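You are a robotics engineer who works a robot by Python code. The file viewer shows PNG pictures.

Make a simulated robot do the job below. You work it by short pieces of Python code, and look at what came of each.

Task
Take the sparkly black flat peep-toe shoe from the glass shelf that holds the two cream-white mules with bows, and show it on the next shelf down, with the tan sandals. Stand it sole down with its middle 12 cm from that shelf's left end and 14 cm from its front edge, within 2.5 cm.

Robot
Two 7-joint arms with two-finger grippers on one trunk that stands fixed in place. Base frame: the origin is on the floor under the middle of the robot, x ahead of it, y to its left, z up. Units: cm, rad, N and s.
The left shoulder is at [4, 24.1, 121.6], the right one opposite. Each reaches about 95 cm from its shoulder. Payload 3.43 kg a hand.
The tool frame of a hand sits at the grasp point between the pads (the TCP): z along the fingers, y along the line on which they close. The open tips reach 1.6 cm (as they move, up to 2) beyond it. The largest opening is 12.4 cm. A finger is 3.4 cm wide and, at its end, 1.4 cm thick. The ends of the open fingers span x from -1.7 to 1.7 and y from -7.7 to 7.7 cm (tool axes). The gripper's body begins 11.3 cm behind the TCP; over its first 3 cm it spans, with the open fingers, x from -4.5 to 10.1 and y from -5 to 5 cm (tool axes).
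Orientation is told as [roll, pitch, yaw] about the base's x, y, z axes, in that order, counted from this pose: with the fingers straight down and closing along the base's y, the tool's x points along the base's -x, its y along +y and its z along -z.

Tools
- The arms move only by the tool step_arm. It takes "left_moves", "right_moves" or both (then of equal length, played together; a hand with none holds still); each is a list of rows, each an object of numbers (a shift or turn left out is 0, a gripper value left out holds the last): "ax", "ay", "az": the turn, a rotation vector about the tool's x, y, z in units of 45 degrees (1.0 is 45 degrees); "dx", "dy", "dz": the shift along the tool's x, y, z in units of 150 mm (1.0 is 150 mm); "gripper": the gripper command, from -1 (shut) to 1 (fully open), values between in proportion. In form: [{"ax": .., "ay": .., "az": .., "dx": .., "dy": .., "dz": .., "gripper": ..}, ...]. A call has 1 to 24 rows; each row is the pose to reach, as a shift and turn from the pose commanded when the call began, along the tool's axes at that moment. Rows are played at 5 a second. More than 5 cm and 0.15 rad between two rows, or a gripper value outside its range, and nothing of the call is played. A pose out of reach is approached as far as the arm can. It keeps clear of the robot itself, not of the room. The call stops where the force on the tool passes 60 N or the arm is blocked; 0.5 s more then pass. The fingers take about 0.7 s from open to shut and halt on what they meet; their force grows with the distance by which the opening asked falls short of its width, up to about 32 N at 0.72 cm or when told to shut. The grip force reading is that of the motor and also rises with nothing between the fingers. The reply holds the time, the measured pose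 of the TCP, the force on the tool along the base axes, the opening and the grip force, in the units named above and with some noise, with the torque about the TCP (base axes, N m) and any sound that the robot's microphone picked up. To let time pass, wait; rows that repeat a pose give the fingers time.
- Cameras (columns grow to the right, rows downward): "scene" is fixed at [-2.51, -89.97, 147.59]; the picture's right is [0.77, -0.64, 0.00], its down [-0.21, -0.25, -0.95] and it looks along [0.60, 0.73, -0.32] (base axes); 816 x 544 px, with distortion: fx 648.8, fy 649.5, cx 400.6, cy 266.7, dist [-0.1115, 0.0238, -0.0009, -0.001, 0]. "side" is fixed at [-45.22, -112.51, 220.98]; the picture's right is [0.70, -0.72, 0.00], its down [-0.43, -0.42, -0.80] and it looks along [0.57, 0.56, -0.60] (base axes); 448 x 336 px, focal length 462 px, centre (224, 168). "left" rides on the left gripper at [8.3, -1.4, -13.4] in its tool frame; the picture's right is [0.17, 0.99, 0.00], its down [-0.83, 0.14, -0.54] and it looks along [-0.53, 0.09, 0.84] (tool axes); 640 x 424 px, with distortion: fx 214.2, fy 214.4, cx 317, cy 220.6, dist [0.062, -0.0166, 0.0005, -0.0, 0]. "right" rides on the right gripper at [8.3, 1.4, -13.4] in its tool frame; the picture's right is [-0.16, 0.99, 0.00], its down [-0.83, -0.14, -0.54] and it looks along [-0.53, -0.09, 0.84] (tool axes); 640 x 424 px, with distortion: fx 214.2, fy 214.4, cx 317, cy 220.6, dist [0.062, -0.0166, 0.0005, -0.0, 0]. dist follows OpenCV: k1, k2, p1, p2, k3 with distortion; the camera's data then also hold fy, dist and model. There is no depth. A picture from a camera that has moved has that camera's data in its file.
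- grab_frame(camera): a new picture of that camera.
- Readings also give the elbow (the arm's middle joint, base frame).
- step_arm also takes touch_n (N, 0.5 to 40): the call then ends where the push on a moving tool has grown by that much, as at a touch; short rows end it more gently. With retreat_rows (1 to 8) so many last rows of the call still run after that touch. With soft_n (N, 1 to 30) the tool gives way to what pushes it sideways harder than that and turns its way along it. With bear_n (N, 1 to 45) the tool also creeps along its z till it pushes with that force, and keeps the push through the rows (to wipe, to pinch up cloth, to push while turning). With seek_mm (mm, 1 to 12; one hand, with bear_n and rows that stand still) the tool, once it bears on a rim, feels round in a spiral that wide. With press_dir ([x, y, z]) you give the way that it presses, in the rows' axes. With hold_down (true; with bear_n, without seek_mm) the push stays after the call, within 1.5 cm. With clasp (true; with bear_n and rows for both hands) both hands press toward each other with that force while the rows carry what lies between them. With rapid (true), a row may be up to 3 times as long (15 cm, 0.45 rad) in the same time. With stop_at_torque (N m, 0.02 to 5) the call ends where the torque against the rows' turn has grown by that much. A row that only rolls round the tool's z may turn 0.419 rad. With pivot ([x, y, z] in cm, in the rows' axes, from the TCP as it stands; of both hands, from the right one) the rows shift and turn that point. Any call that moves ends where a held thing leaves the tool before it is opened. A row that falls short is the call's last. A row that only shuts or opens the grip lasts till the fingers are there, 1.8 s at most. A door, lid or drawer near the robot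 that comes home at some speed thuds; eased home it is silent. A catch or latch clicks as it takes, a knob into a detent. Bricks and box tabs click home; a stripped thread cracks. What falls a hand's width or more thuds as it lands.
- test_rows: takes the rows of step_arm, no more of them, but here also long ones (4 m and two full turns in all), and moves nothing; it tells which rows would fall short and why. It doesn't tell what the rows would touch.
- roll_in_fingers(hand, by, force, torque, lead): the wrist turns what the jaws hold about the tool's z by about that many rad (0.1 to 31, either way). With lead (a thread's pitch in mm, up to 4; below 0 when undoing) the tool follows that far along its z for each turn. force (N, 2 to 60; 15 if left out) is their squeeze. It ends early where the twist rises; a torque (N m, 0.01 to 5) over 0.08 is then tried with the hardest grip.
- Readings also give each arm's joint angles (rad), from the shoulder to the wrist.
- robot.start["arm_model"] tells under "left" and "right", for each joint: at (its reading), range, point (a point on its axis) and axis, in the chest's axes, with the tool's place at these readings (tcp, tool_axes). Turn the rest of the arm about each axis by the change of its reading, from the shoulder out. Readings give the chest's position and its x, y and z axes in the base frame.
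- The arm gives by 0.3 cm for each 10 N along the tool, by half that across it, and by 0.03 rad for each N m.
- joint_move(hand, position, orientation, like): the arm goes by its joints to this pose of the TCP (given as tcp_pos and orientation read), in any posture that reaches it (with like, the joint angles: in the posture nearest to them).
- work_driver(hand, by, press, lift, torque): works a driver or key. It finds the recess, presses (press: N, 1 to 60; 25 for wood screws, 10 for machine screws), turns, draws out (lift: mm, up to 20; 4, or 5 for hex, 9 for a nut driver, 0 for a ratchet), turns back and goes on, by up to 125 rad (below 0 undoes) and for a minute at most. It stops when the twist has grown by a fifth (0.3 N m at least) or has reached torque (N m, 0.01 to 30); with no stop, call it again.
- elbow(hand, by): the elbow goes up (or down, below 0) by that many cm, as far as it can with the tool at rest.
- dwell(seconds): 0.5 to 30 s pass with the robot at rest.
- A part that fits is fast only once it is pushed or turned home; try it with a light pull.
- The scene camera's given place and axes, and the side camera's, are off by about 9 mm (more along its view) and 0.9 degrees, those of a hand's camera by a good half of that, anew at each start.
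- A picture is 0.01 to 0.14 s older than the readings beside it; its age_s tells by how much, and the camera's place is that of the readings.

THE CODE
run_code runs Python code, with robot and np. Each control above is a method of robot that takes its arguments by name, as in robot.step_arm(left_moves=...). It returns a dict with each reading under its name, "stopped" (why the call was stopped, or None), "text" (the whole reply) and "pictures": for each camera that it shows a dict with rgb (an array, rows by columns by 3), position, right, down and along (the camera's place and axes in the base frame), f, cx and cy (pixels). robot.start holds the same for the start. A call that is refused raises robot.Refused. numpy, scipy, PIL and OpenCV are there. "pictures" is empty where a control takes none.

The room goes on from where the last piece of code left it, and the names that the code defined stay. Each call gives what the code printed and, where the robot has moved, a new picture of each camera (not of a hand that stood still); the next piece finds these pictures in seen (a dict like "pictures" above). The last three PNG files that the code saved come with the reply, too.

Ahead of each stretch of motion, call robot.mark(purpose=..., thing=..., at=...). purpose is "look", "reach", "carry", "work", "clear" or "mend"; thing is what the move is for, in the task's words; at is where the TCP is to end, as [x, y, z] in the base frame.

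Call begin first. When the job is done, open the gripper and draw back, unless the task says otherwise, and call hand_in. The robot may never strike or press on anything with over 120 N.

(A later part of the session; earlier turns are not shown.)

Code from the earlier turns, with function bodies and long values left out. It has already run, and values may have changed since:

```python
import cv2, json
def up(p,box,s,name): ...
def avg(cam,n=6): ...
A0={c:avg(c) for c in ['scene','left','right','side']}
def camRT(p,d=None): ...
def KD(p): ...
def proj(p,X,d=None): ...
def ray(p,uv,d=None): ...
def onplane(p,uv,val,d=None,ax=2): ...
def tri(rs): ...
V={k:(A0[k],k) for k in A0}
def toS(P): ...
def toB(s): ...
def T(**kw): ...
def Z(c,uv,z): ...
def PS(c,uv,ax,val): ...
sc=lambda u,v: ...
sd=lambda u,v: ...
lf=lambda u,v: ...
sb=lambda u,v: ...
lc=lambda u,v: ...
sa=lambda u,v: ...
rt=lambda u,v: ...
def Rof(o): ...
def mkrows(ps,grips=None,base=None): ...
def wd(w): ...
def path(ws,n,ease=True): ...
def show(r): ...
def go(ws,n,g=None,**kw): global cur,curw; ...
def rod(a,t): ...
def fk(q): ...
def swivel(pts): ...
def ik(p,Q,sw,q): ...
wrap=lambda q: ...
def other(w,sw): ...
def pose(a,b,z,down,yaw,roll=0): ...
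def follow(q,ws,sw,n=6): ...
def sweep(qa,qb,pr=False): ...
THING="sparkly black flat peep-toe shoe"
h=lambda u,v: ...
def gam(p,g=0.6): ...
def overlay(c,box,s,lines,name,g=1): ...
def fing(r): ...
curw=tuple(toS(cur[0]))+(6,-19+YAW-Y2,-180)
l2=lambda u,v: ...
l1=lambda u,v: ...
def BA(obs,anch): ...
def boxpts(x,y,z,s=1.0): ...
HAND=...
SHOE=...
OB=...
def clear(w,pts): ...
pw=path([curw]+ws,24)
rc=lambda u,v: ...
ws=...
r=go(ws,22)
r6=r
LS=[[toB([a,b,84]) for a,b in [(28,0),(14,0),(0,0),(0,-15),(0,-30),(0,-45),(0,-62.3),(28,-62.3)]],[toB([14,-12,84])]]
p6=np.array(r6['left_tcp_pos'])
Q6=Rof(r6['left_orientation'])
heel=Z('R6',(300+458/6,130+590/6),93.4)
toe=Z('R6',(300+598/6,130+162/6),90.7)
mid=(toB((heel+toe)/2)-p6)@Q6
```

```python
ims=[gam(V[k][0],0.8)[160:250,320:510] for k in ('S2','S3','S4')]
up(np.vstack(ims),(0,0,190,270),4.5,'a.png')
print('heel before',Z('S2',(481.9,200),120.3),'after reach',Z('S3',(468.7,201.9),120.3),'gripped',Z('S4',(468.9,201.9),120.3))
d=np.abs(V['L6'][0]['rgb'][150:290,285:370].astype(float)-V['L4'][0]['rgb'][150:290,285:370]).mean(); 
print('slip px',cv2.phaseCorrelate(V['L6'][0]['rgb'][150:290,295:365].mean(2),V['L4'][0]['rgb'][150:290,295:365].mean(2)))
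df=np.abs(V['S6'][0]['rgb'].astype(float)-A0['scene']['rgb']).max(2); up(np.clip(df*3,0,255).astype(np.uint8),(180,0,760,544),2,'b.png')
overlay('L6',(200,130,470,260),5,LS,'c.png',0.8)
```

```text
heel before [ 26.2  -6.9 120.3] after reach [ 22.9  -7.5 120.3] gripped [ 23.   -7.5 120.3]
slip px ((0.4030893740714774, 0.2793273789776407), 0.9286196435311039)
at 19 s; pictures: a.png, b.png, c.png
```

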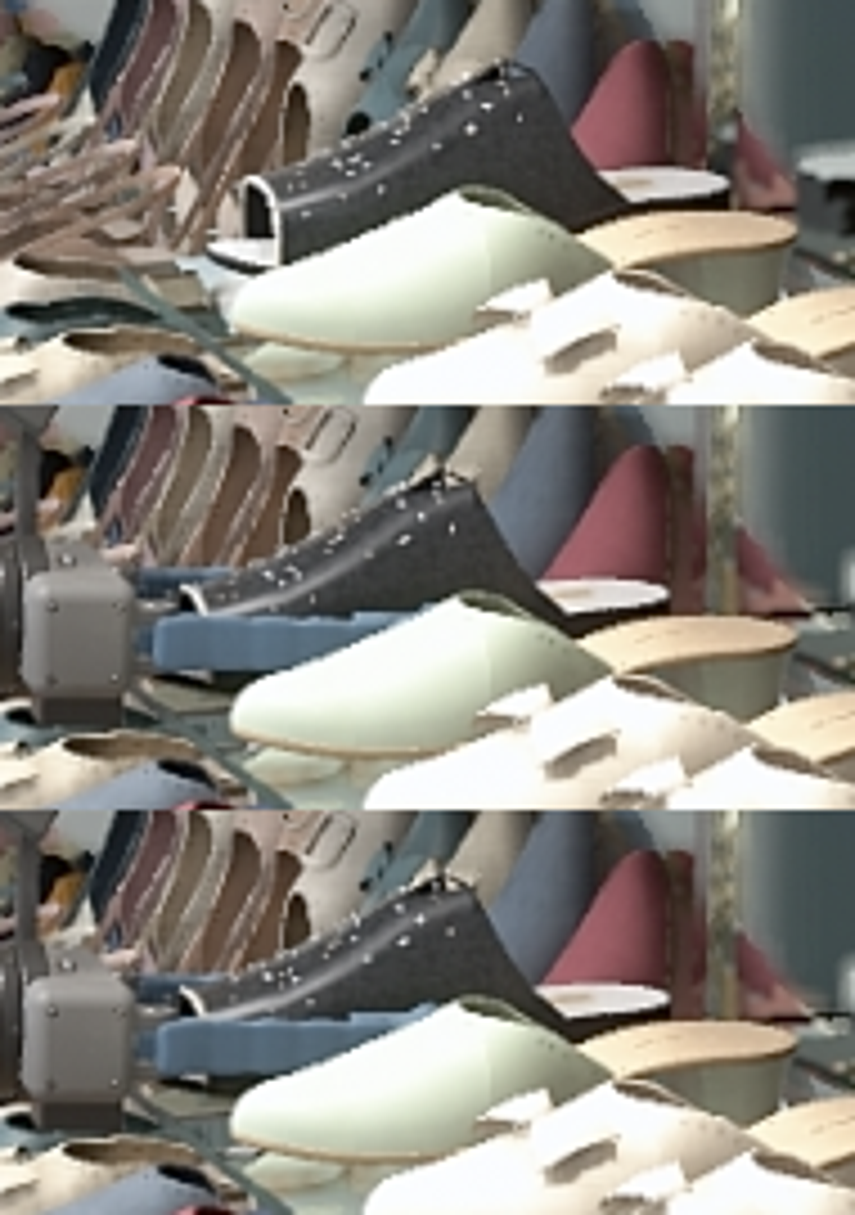

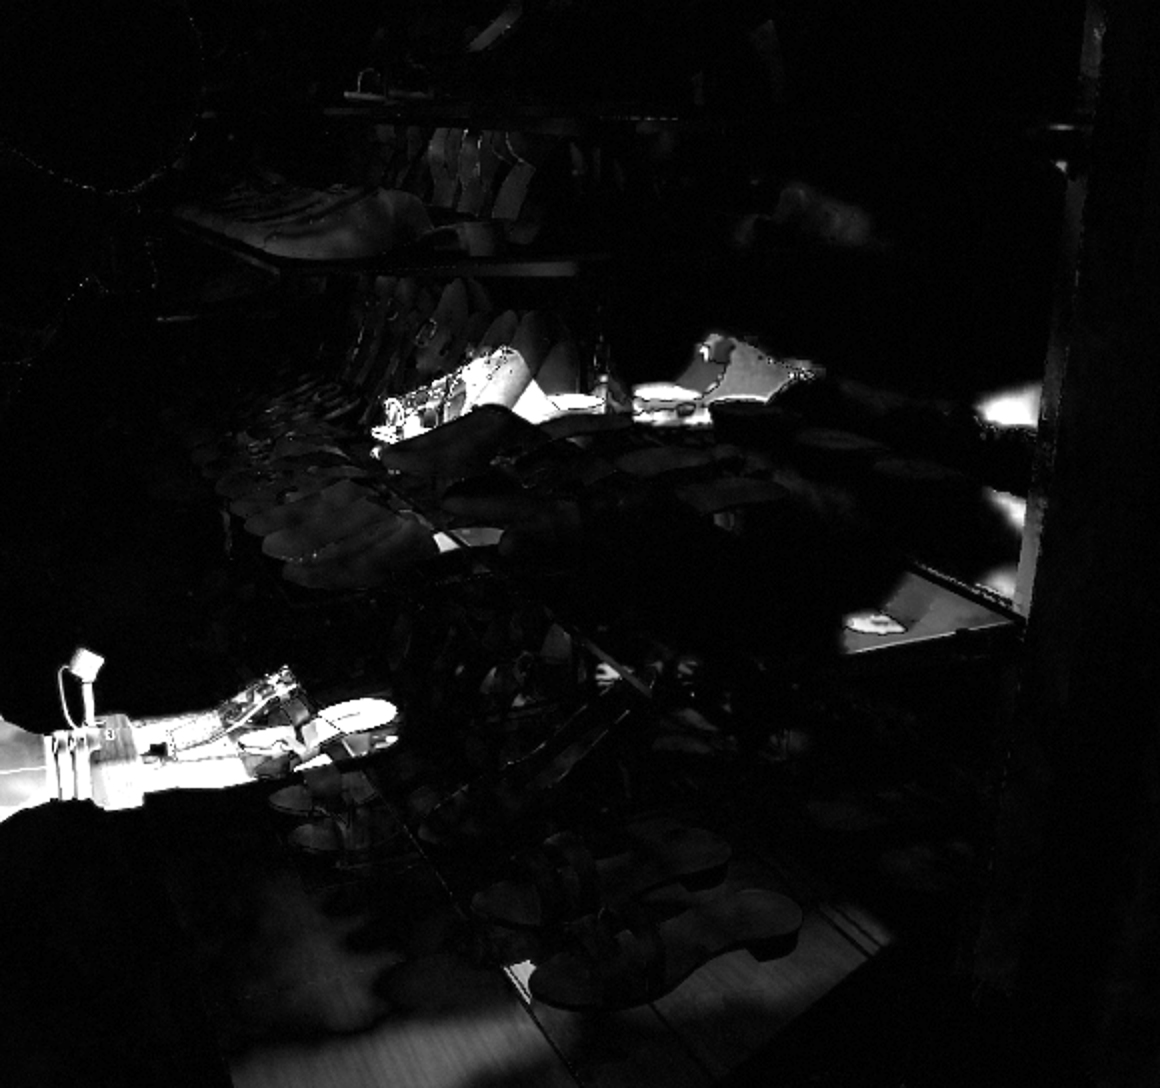

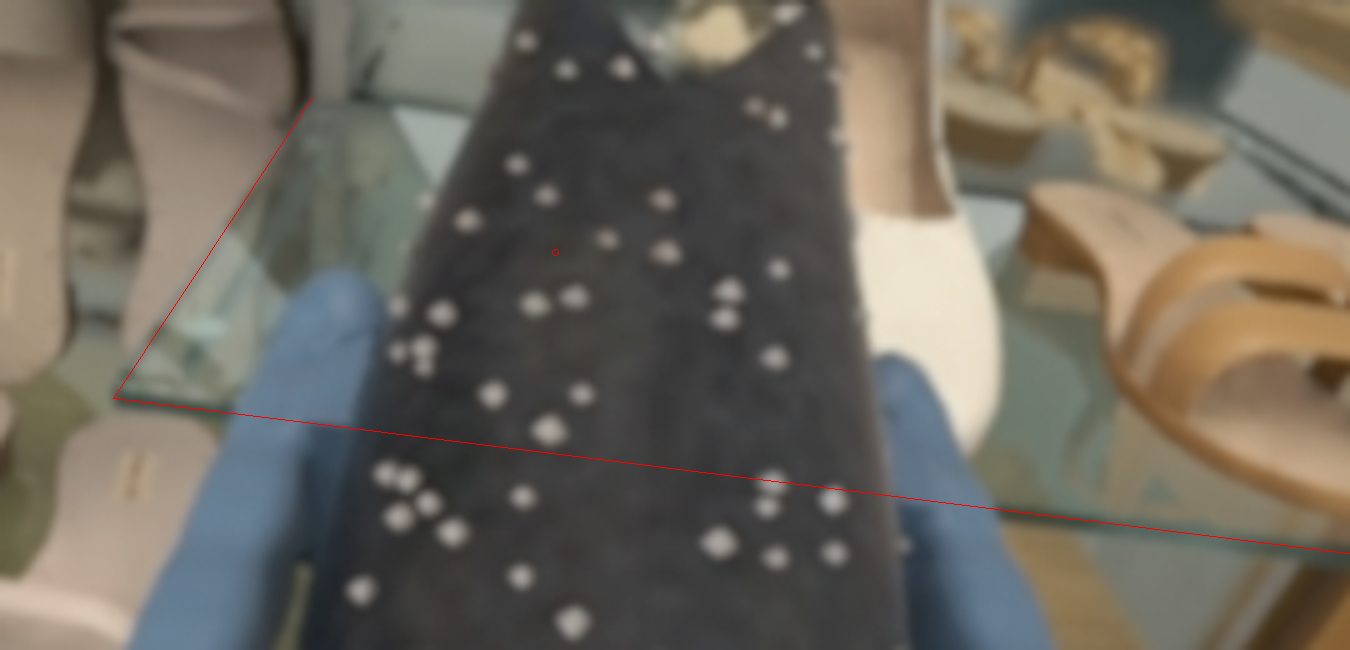

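```python
PL=(10.75,-11.95,86.75,4,-0.5,-180)
robot.mark(purpose="carry",thing=THING,at=pose(*PL)[0].round(1).tolist())
r=go([(-5,-11.9,90.3,2.3,-0.8,-180),(4.5,-11.95,89,3.2,-0.5,-180),(10.75,-11.95,88.0,4,-0.5,-180)],12)
if r['stopped'] is None and np.abs(np.array(r['left_wrist_force'])-[0,0,-2.3]).max()<3 and toS(r['left_tcp_pos'])[0]<11.1:
    r=go([(10.75,-11.95,86.3,4,-0.5,-180)],9,touch_n=2.5)
r7=r
V['L7']=(avg('left'),'left'); V['S7']=(avg('scene'),'scene'); V['R7']=(avg('right'),'right')
overlay('S7',(260,280,560,480),4.6,LS,'b.png',0.8)
overlay('R7',(300,150,460,310),6,LS,'c.png')
```

```text
clock: 22.5
left_tcp_pos: [75.32, -2.22, 88.05]
left_orientation: [0.053, 1.498, 2.853]
left_wrist_force: [-0.1, -0.8, -1.9]
left_torque: [0.05, 0.02, -0.01]
left_finger_gap: 7.34
left_grasp_force: 31.8
left_joint angles: [1.176, 0.251, -1.897, 1.237, -0.379, -1.002, -0.675]
left_elbow: [37.03, 30.45, 106.71]
right_tcp_pos: [30.96, -14.14, 140.46]
right_orientation: [0.002, -0.002, 0.0]
right_wrist_force: [0.3, -0.1, -0.4]
right_torque: [0.07, -0.01, 0.01]
right_finger_gap: 12.4
right_grasp_force: 0.1
right_joint angles: [2.683, 0.581, -1.707, 1.655, -1.578, 2.525, -2.937]
right_elbow: [18.75, -41.55, 150.28]
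left joints allow a turn about the tool's z of: [2.793, -5.411]
chest position: [0.0, -0.06, 121.54]
chest axes: [[1.0, 0.0, -0.0001], [0.0, 1.0, 0.0], [0.0001, 0.0, 1.0]]
TCP shelf [ 10.68 -11.9   88.05]
clock: 24.5
left_tcp_pos: [75.37, -2.21, 87.11]
left_orientation: [0.033, 1.505, 2.832]
left_wrist_force: [-0.4, 0.8, -0.1]
left_torque: [0.01, -0.09, -0.02]
left_finger_gap: 7.34
left_grasp_force: 31.8
left_joint angles: [1.155, 0.237, -1.897, 1.199, -0.415, -0.993, -0.651]
left_elbow: [36.93, 29.75, 105.98]
right_tcp_pos: [30.95, -14.14, 140.46]
right_orientation: [0.002, -0.002, -0.002]
right_wrist_force: [-0.5, 0.4, 0.1]
right_torque: [-0.04, -0.02, 0.03]
right_finger_gap: 12.4
right_grasp_force: 0.0
right_joint angles: [2.683, 0.581, -1.707, 1.655, -1.578, 2.525, -2.937]
right_elbow: [18.75, -41.55, 150.28]
left joints allow a turn about the tool's z of: [2.793, -5.585]
chest position: [-0.02, -0.06, 121.54]
chest axes: [[1.0, 0.0, 0.0], [0.0, 1.0, 0.0], [0.0, 0.0, 1.0]]
stopped in row 8 (left hand): the force on the tool changed by as much as was asked; the commanded pose now lies on the row's line, as far along as the tool got
TCP shelf [ 10.72 -11.87  87.11]
at 25 s; pictures: scene, left, side, b.png, c.png
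```

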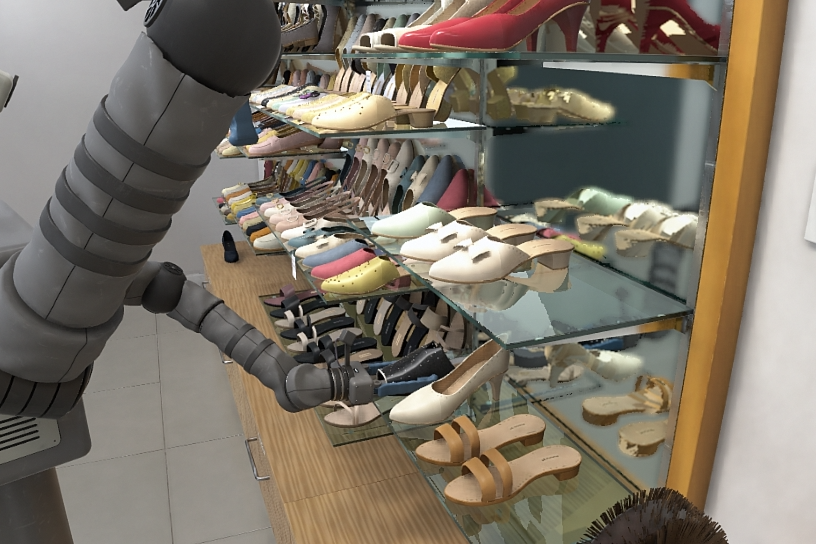

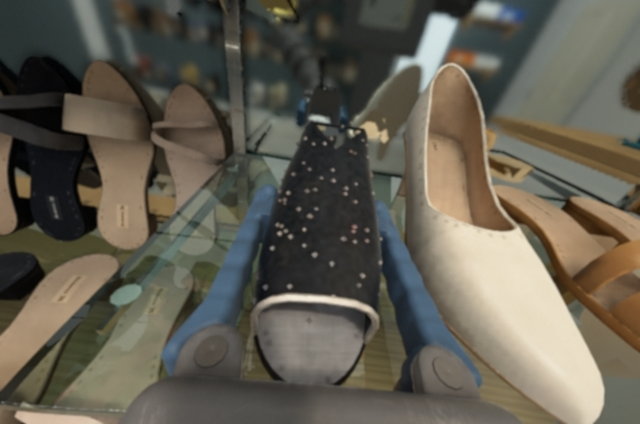

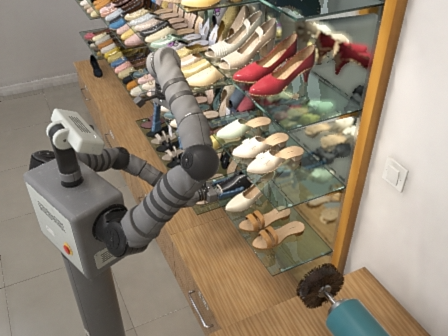

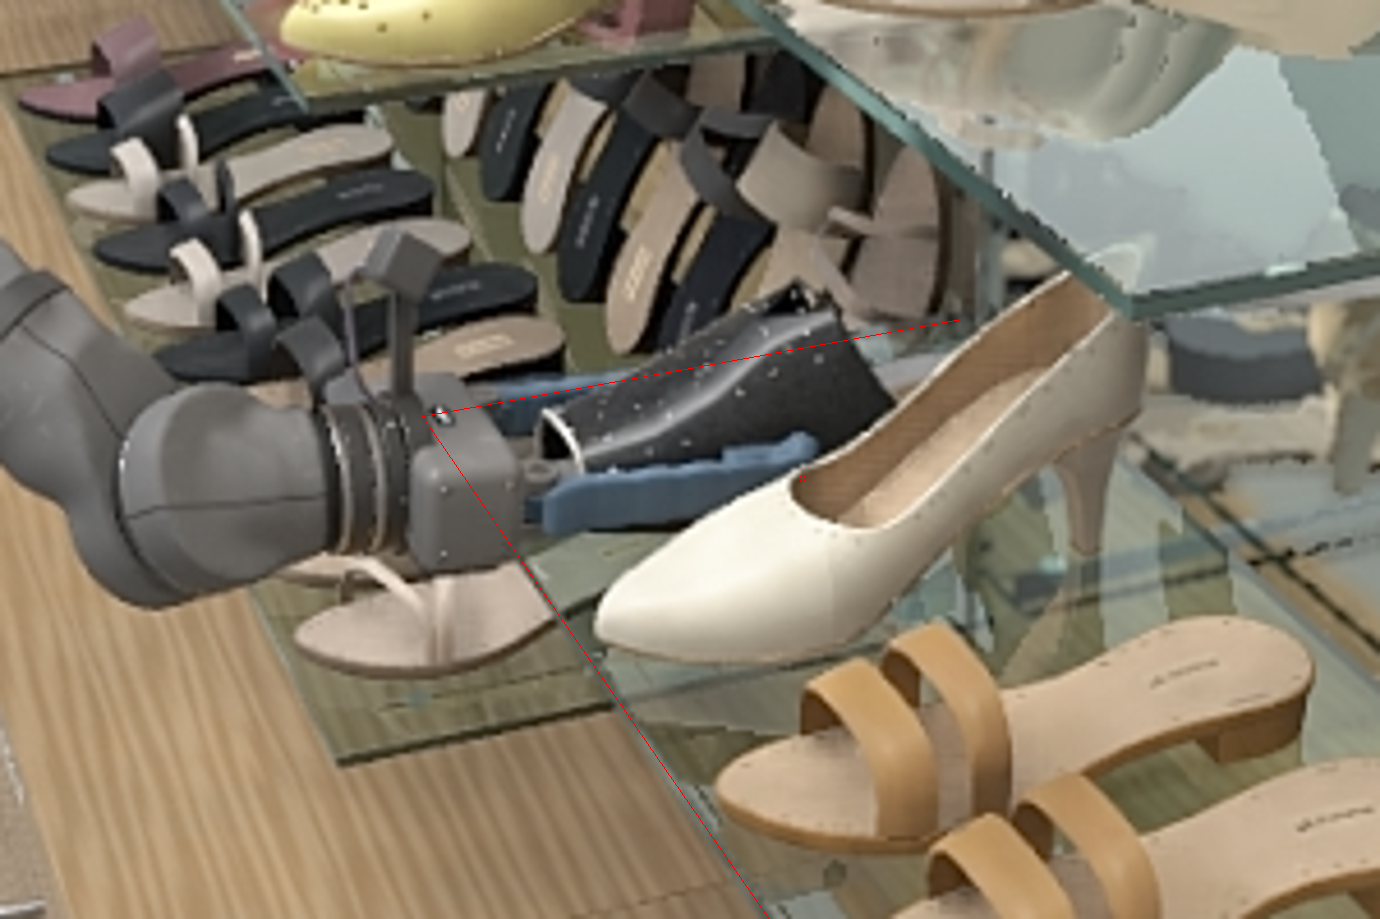

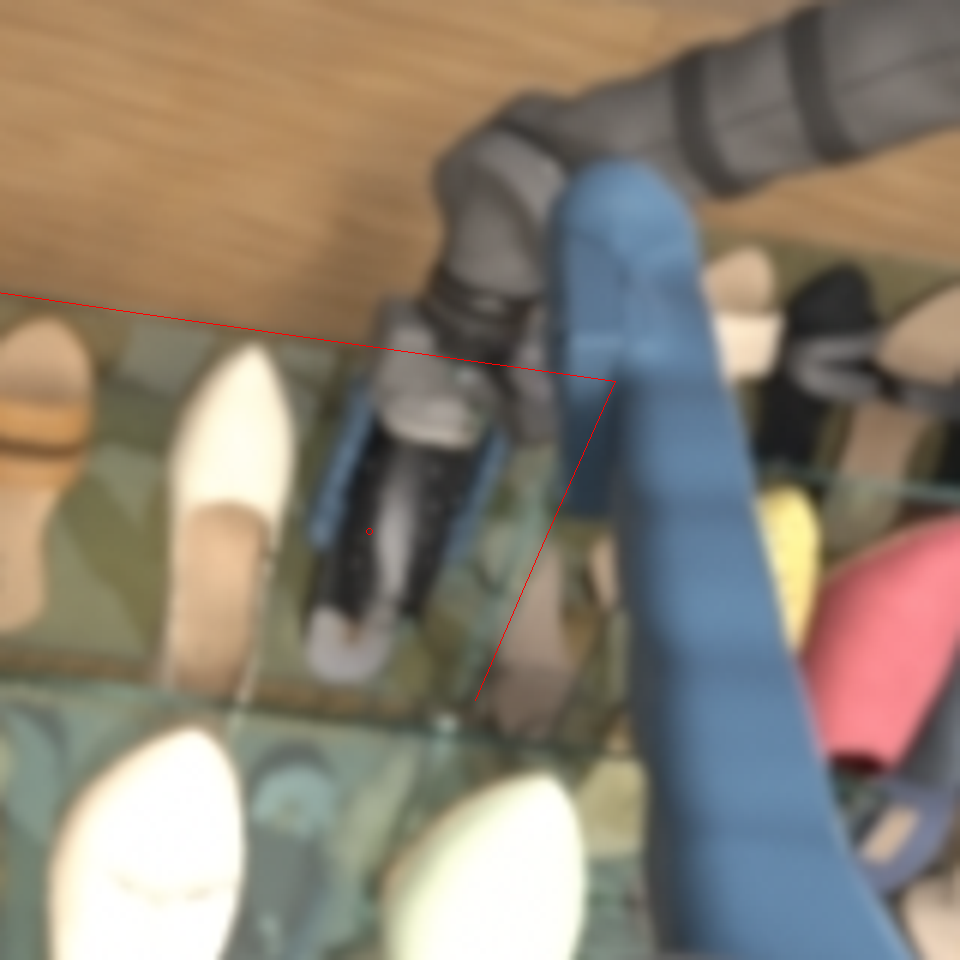

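```python
print('heel',Z('R7',(300+343/6,150+681/6),87.6))
END=(-13,-11.7,91,4,-0.5,-180)
robot.mark(purpose="clear",thing=THING,at=pose(*END)[0].round(1).tolist())
curw=(10.75,-11.95,87.1,4,-0.5,-180); cur=list(pose(*curw))
r=robot.step_arm(left_moves=[{'gripper':0.48}]); print(r['left_finger_gap'],r['left_wrist_force'],toS(r['left_tcp_pos']),r['stopped'])
assert r['left_finger_gap']>8.8
r=go([(0,-11.85,88.1,4,-0.5,-180),END],11)
V['L8']=(avg('left'),'left'); V['S8']=(avg('scene'),'scene'); V['R8']=(avg('right'),'right'); V['D8']=(avg('side'),'side')
LS=[[toB([a,b,84.2]) for a,b in [(28,0),(14,0),(0,0),(0,-15),(0,-30),(0,-45),(0,-62.3),(28,-62.3)]],[toB([14,-12,84.2])]]
overlay('L8',(200,90,460,290),5,LS,'a.png',0.8)
overlay('S8',(330,320,530,450),7,LS,'b.png',0.8)
overlay('R8',(320,180,420,280),10,LS,'c.png')
```

```text
heel [ 24.4 -11.6  87.6]
9.16 [-0.5, 0.8, 0.2] [ 10.71440175 -11.88409573  87.1       ] None
clock: 28.1
left_tcp_pos: [52.94, 5.64, 90.82]
left_orientation: [0.023, 1.502, 2.827]
left_wrist_force: [0.3, 0.2, -0.1]
left_torque: [0.01, 0.05, 0.0]
left_finger_gap: 9.16
left_grasp_force: 0.0
left_joint angles: [1.007, 0.684, -1.895, 2.1, -0.346, -1.504, -0.833]
left_elbow: [29.42, 44.99, 104.64]
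right_tcp_pos: [30.95, -14.14, 140.46]
right_orientation: [0.002, -0.002, -0.002]
right_wrist_force: [-0.5, 0.3, -0.4]
right_torque: [0.0, 0.0, -0.03]
right_finger_gap: 12.4
right_grasp_force: 0.1
right_joint angles: [2.683, 0.581, -1.707, 1.655, -1.578, 2.525, -2.937]
right_elbow: [18.75, -41.55, 150.28]
left joints allow a turn about the tool's z of: [2.793, -6.283]
chest position: [-0.01, -0.06, 121.54]
chest axes: [[1.0, 0.0, 0.0], [0.0, 1.0, 0.0], [0.0, 0.0, 1.0]]
TCP shelf [-13.04 -11.7   90.82]
at 28 s; pictures: scene, left, side, a.png, b.png, c.png
```

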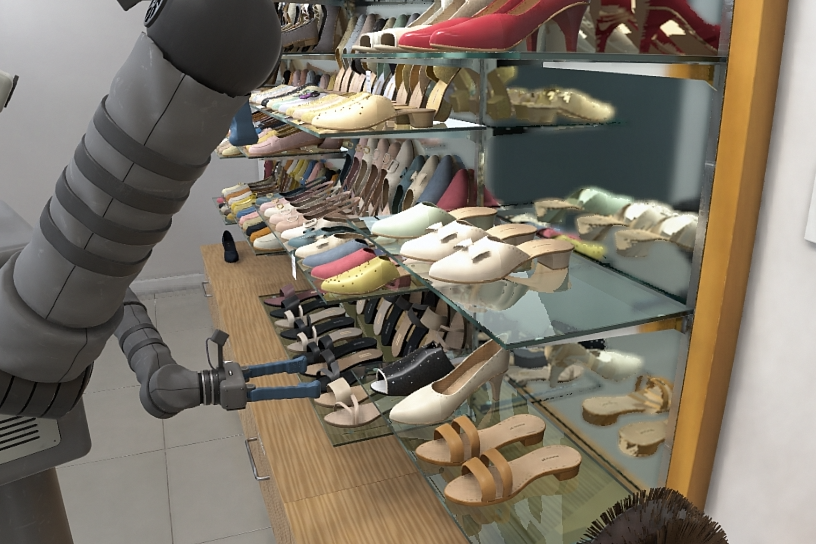

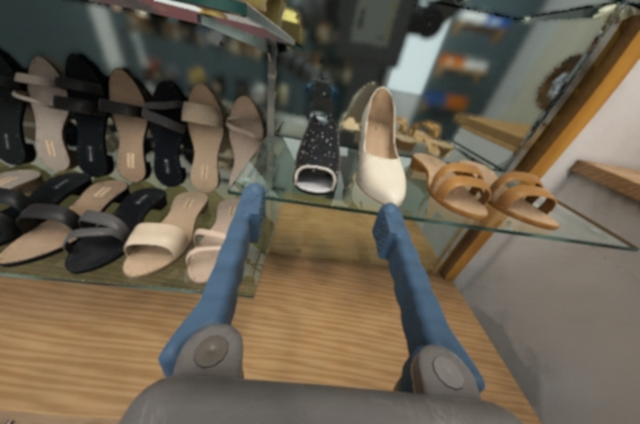

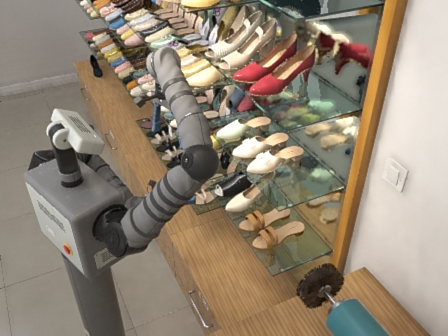

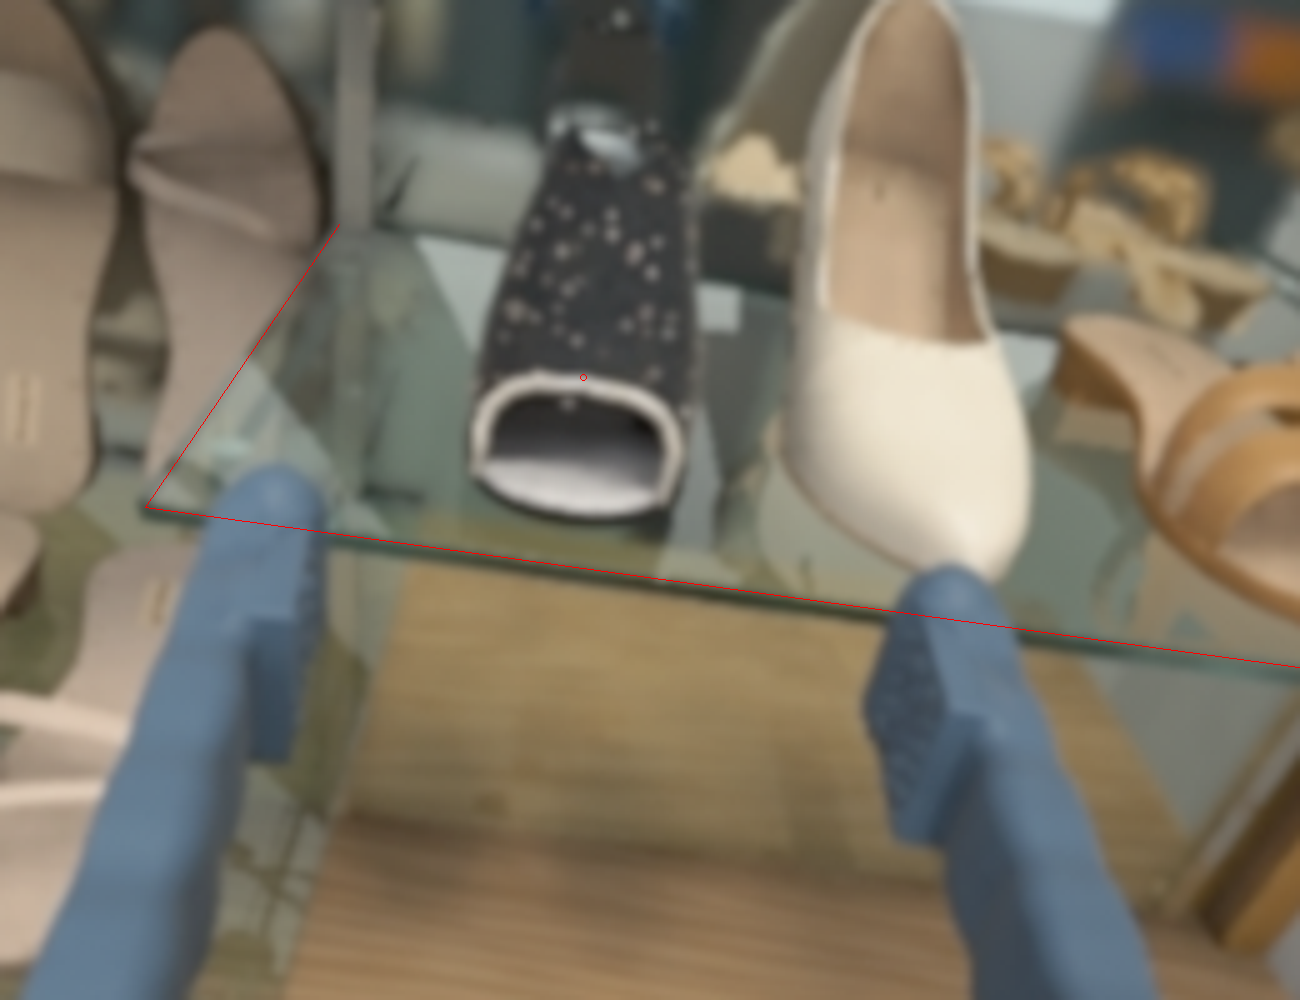

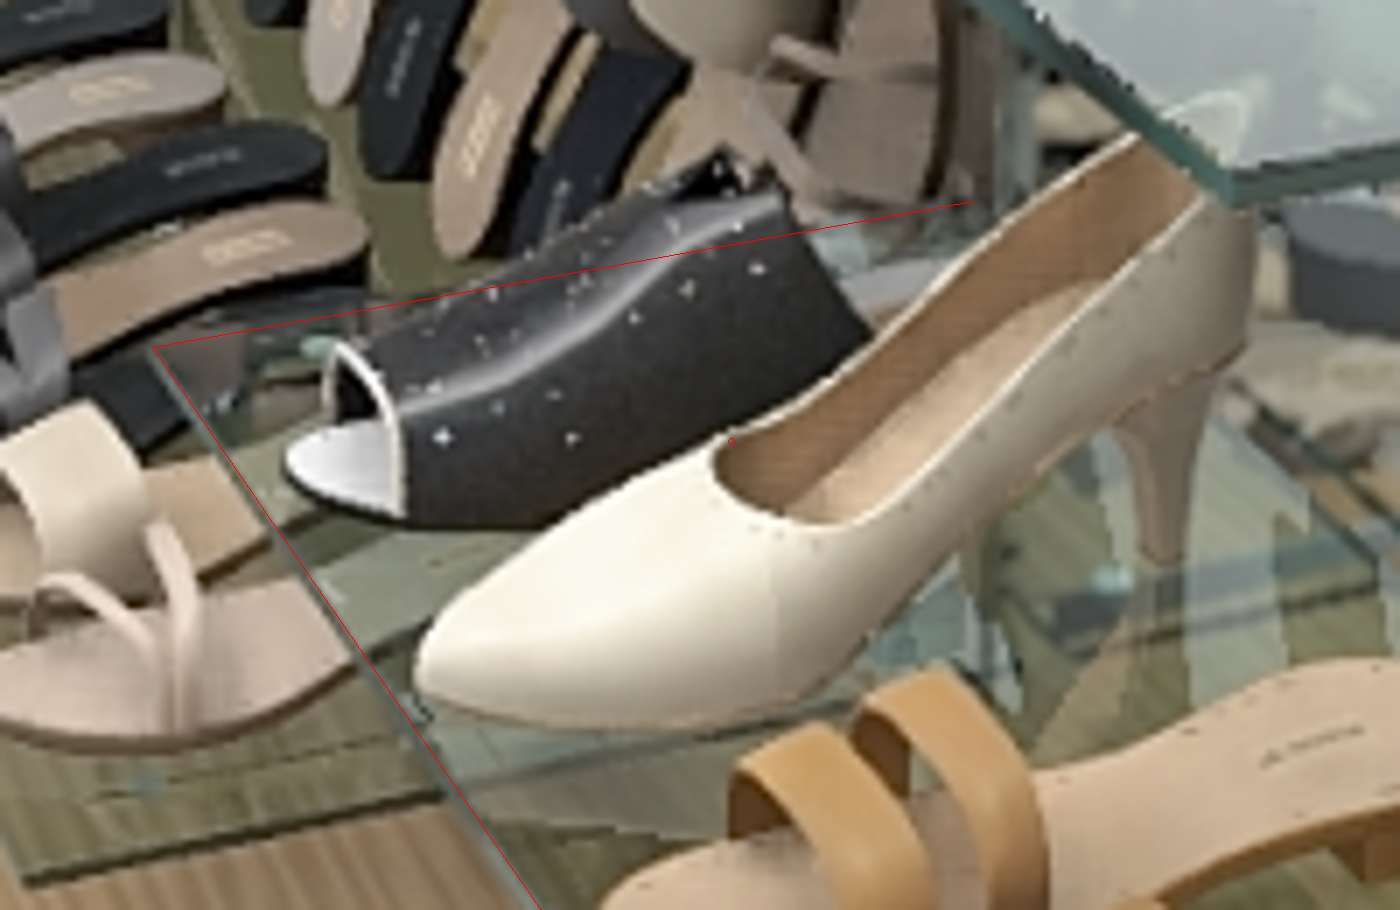

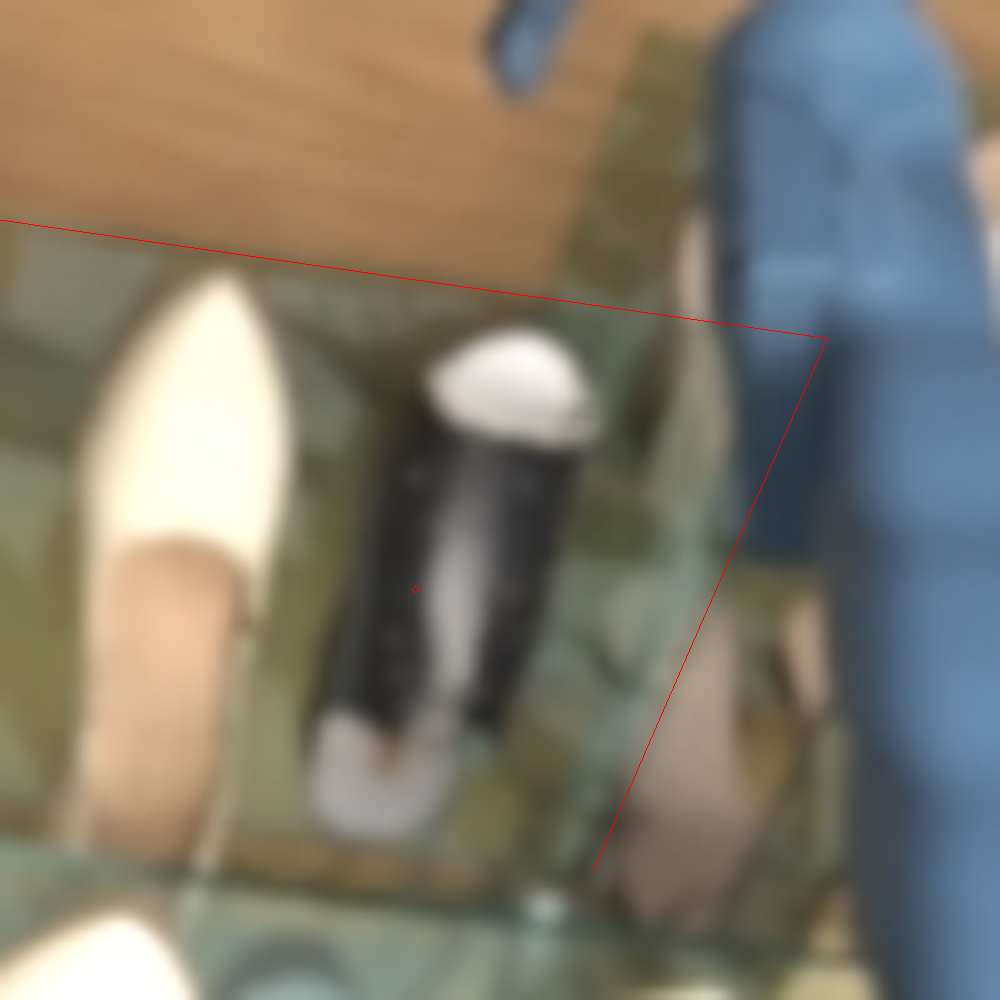

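```python
toe,res=T(S8=(330+286/7,320+465/7),L8=(200+570/5,90+514/5),R8=(320+521/10,180+328/10))
heel=Z('R8',(320+371/10,180+838/10),87.5); m=(toe+heel)/2
print(toe,res,heel,'middle',m,'off by',np.hypot(m[0]-14,m[1]+12))
df=np.abs(avg('scene')['rgb'].astype(float)-A0['scene']['rgb']).max(2); up(np.clip(df*3,0,255).astype(np.uint8),(180,0,760,544),2,'b.png')
```

```text
[  0.5 -11.7  85.8] {'S8': [0.5, 1.1], 'L8': [1.7, -0.7], 'R8': [1.0, -0.0]} [ 24.7 -11.6  87.5] middle [ 12.6  -11.65  86.65] off by 1.4430869689661818
at 28 s; pictures: b.png
```

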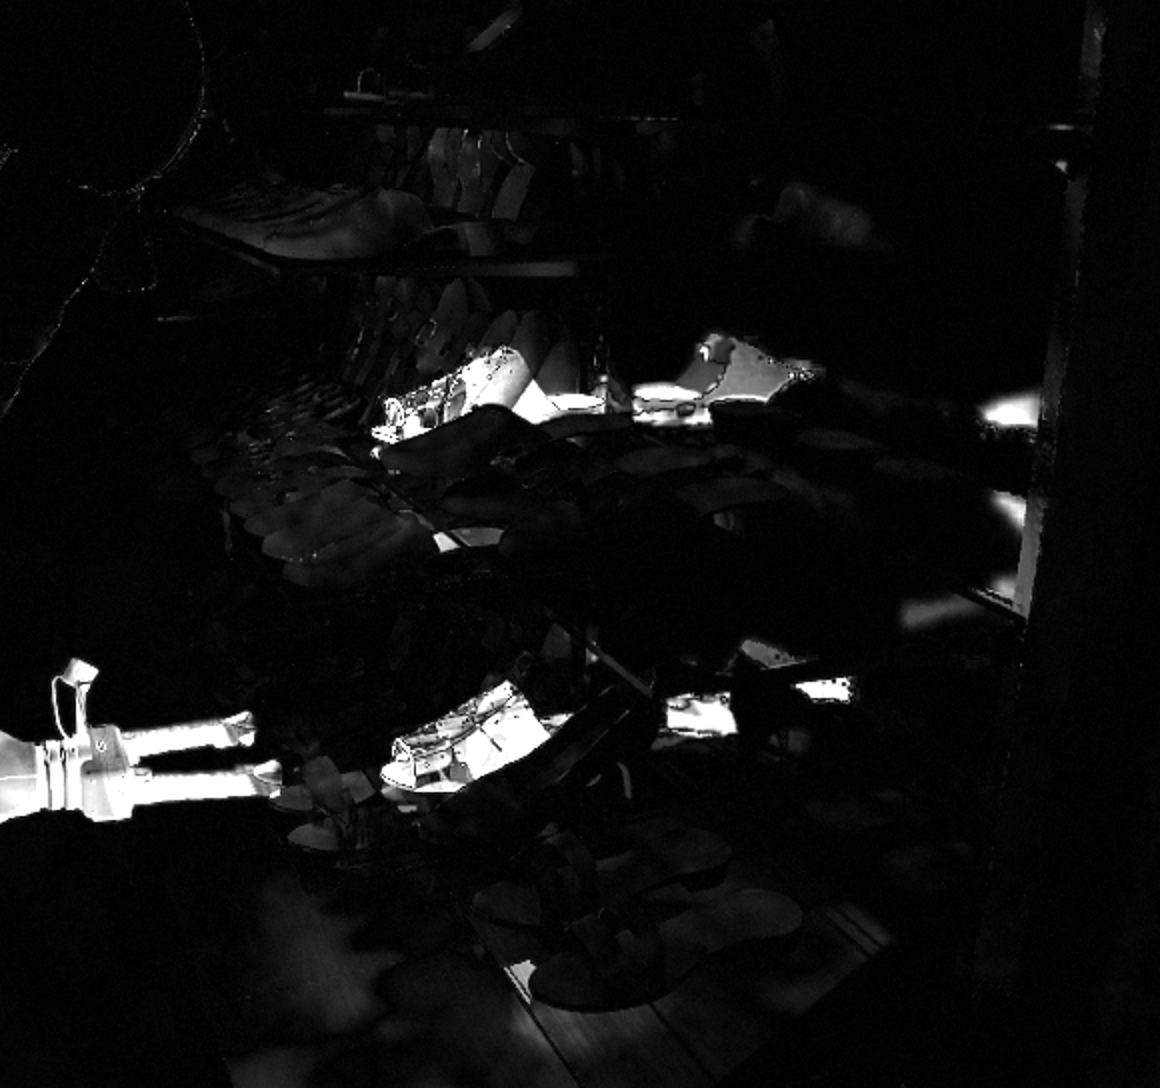

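```python
G2=(8.8,-11.85,87.05,4,-0.5,-180)
robot.mark(purpose="mend",thing=THING,at=pose(*G2)[0].round(1).tolist())
r=go([(-1,-11.8,87.9,4,-0.5,-180),G2],11)
assert r['stopped'] is None and np.linalg.norm(r['left_wrist_force'])<3
r=robot.step_arm(left_moves=[{'gripper':0.2},{'gripper':-1}]); print(r['left_finger_gap'],r['left_grasp_force'],r['left_wrist_force'])
V['L9']=(avg('left'),'left'); V['S9']=(avg('scene'),'scene'); V['R9']=(avg('right'),'right')
overlay('S9',(330,320,530,450),7,LS,'b.png',0.8)
overlay('R9',(320,180,420,280),10,LS,'c.png')
```

```text
clock: 30.9
left_tcp_pos: [73.52, -1.71, 87.01]
left_orientation: [0.029, 1.505, 2.83]
left_wrist_force: [-0.1, 0.2, -0.3]
left_torque: [0.03, 0.01, 0.01]
left_finger_gap: 9.16
left_grasp_force: 0.0
left_joint angles: [1.134, 0.286, -1.874, 1.29, -0.41, -1.037, -0.686]
left_elbow: [36.04, 31.67, 105.45]
right_tcp_pos: [30.95, -14.14, 140.46]
right_orientation: [0.002, -0.002, 0.0]
right_wrist_force: [-0.8, 0.2, 0.6]
right_torque: [0.01, 0.02, 0.0]
right_finger_gap: 12.4
right_grasp_force: 0.1
right_joint angles: [2.683, 0.581, -1.707, 1.655, -1.578, 2.525, -2.937]
right_elbow: [18.47, -41.5, 150.49]
left joints allow a turn about the tool's z of: [2.793, -5.585]
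chest position: [-0.01, -0.06, 121.54]
chest axes: [[1.0, 0.0, 0.0], [0.0, 1.0, 0.0], [0.0, 0.0, 1.0]]
TCP shelf [  8.81 -12.    87.01]
7.53 31.3 [-0.3, -0.7, 0.9]
at 32 s; pictures: scene, left, side, b.png, c.png
```

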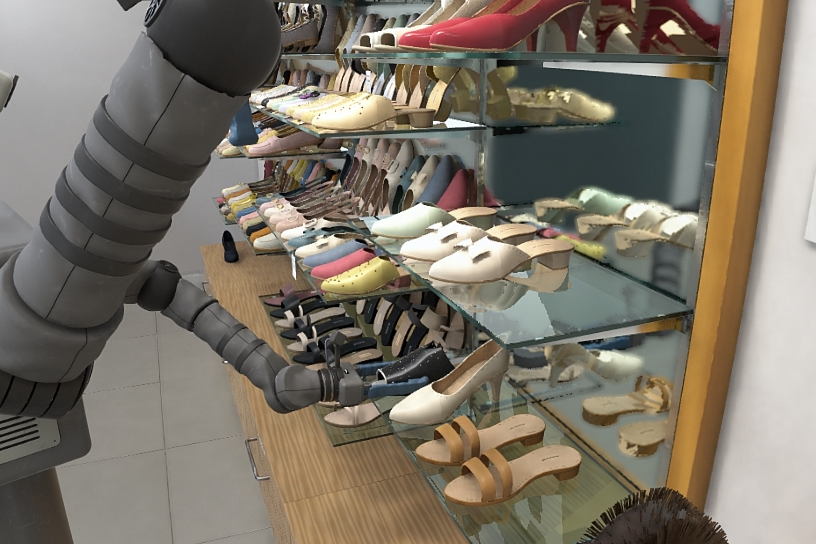

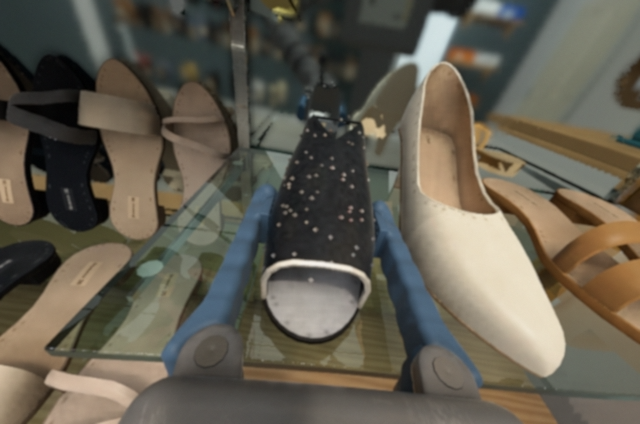

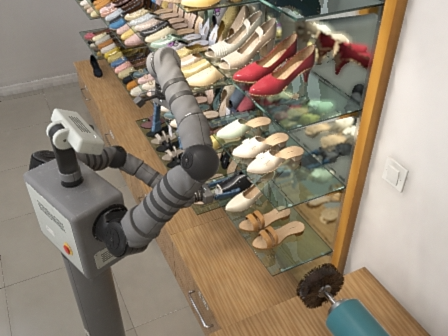

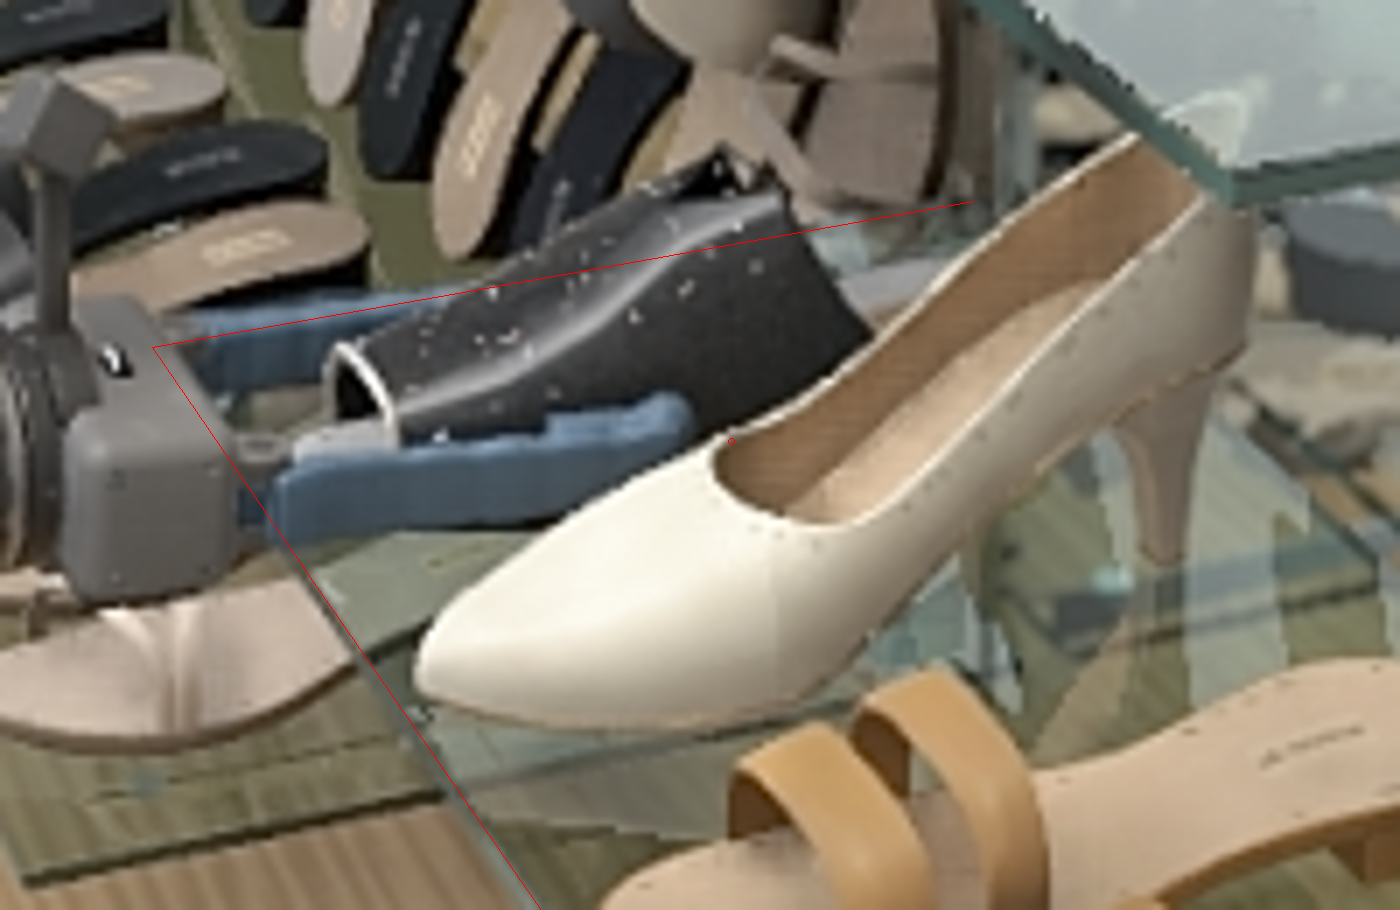

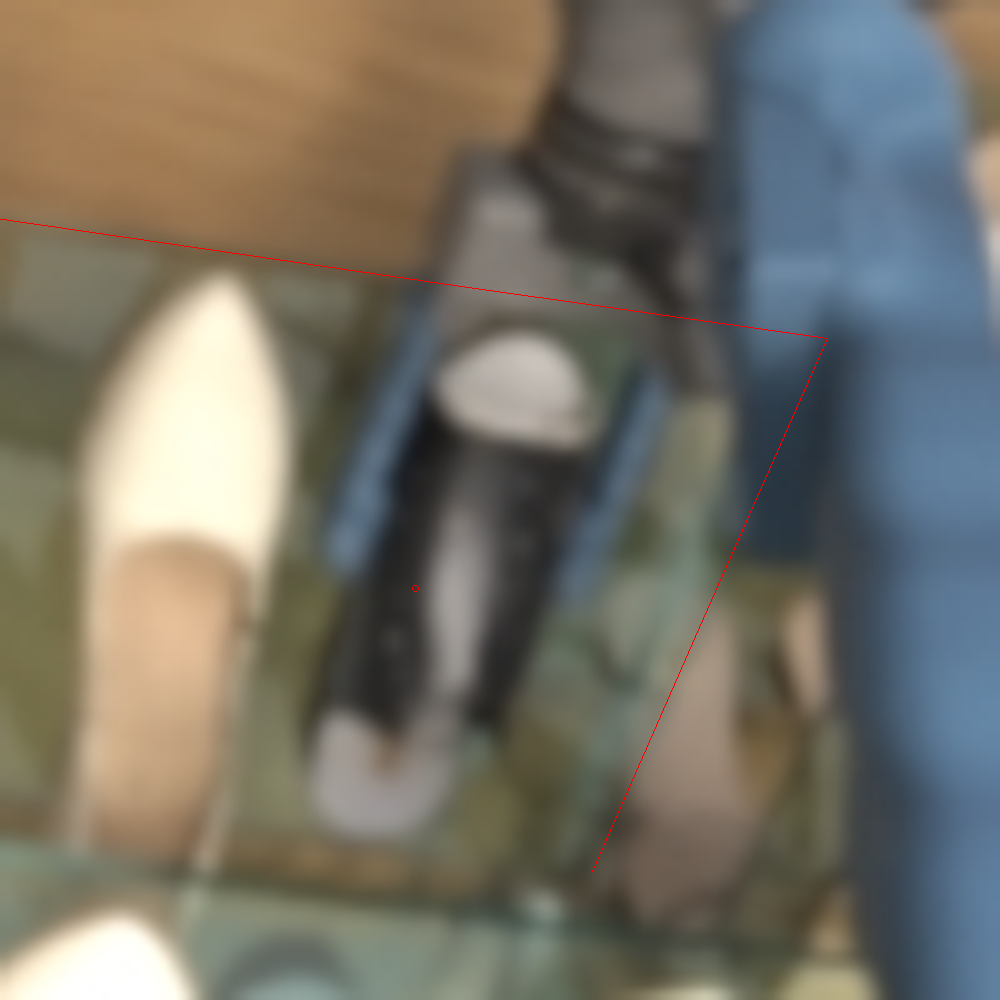

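```python
PL=(10.6,-11.95,87.05,4,-0.5,-180)
robot.mark(purpose="mend",thing=THING,at=pose(*PL)[0].round(1).tolist())
r=go([(9.1,-11.87,87.55,4,-0.5,-180),(10.3,-11.93,87.55,4,-0.5,-180),PL],6)
assert r['stopped'] is None and np.linalg.norm(r['left_wrist_force'])<8
robot.mark(purpose="clear",thing=THING,at=pose(*END)[0].round(1).tolist())
r=robot.step_arm(left_moves=[{'gripper':0.5}]); print(r['left_finger_gap'],r['left_wrist_force'])
assert r['left_finger_gap']>8.8
r=go([(0,-11.85,88.1,4,-0.5,-180),END],11,g=[0.5]*7+[0.7,0.9,1,1])
V['L10']=(avg('left'),'left'); V['S10']=(avg('scene'),'scene'); V['R10']=(avg('right'),'right')
overlay('S10',(330,320,530,450),7,LS,'a.png',0.8)
overlay('R10',(320,180,420,280),10,LS,'b.png')
df=np.abs(V['S10'][0]['rgb'].astype(float)-A0['scene']['rgb']).max(2); up(np.clip(df*3,0,255).astype(np.uint8),(180,0,760,544),2,'c.png')
```

```text
clock: 33.9
left_tcp_pos: [75.29, -2.25, 86.96]
left_orientation: [0.022, 1.498, 2.82]
left_wrist_force: [-0.3, 0.2, -1.8]
left_torque: [-0.07, -0.06, -0.08]
left_finger_gap: 7.53
left_grasp_force: 31.0
left_joint angles: [1.157, 0.244, -1.895, 1.211, -0.408, -0.99, -0.661]
left_elbow: [36.9, 30.04, 106.08]
right_tcp_pos: [30.96, -14.14, 140.46]
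right_orientation: [0.002, -0.002, -0.002]
right_wrist_force: [1.7, 0.3, -0.5]
right_torque: [-0.05, -0.01, 0.03]
right_finger_gap: 12.4
right_grasp_force: 0.1
right_joint angles: [2.683, 0.581, -1.707, 1.655, -1.578, 2.525, -2.937]
right_elbow: [18.96, -41.77, 150.32]
left joints allow a turn about the tool's z of: [2.793, -5.585]
chest position: [0.0, -0.06, 121.54]
chest axes: [[1.0, 0.0, -0.0001], [0.0, 1.0, 0.0], [0.0001, 0.0, 1.0]]
TCP shelf [ 10.66 -11.94  86.96]
9.26 [0.5, 0.4, -1.0]
clock: 37.5
left_tcp_pos: [52.94, 5.58, 90.99]
left_orientation: [-0.021, 1.5, 2.784]
left_wrist_force: [0.1, -0.3, 0.3]
left_torque: [0.03, 0.03, 0.01]
left_finger_gap: 12.35
left_grasp_force: 0.1
left_joint angles: [1.014, 0.679, -1.901, 2.107, -0.323, -1.52, -0.836]
left_elbow: [29.2, 44.93, 104.58]
right_tcp_pos: [30.95, -14.14, 140.46]
right_orientation: [0.002, -0.002, -0.002]
right_wrist_force: [0.7, 0.2, 0.0]
right_torque: [0.04, -0.01, -0.01]
right_finger_gap: 12.4
right_grasp_force: 0.0
right_joint angles: [2.683, 0.581, -1.707, 1.655, -1.578, 2.525, -2.937]
right_elbow: [18.83, -41.59, 150.32]
left joints allow a turn about the tool's z of: [2.793, -6.283]
chest position: [-0.01, -0.06, 121.54]
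chest axes: [[1.0, 0.0, 0.0], [0.0, 1.0, 0.0], [0.0, 0.0, 1.0]]
TCP shelf [-13.02 -11.75  90.99]
at 37 s; pictures: scene, left, side, a.png, b.png, c.png
```

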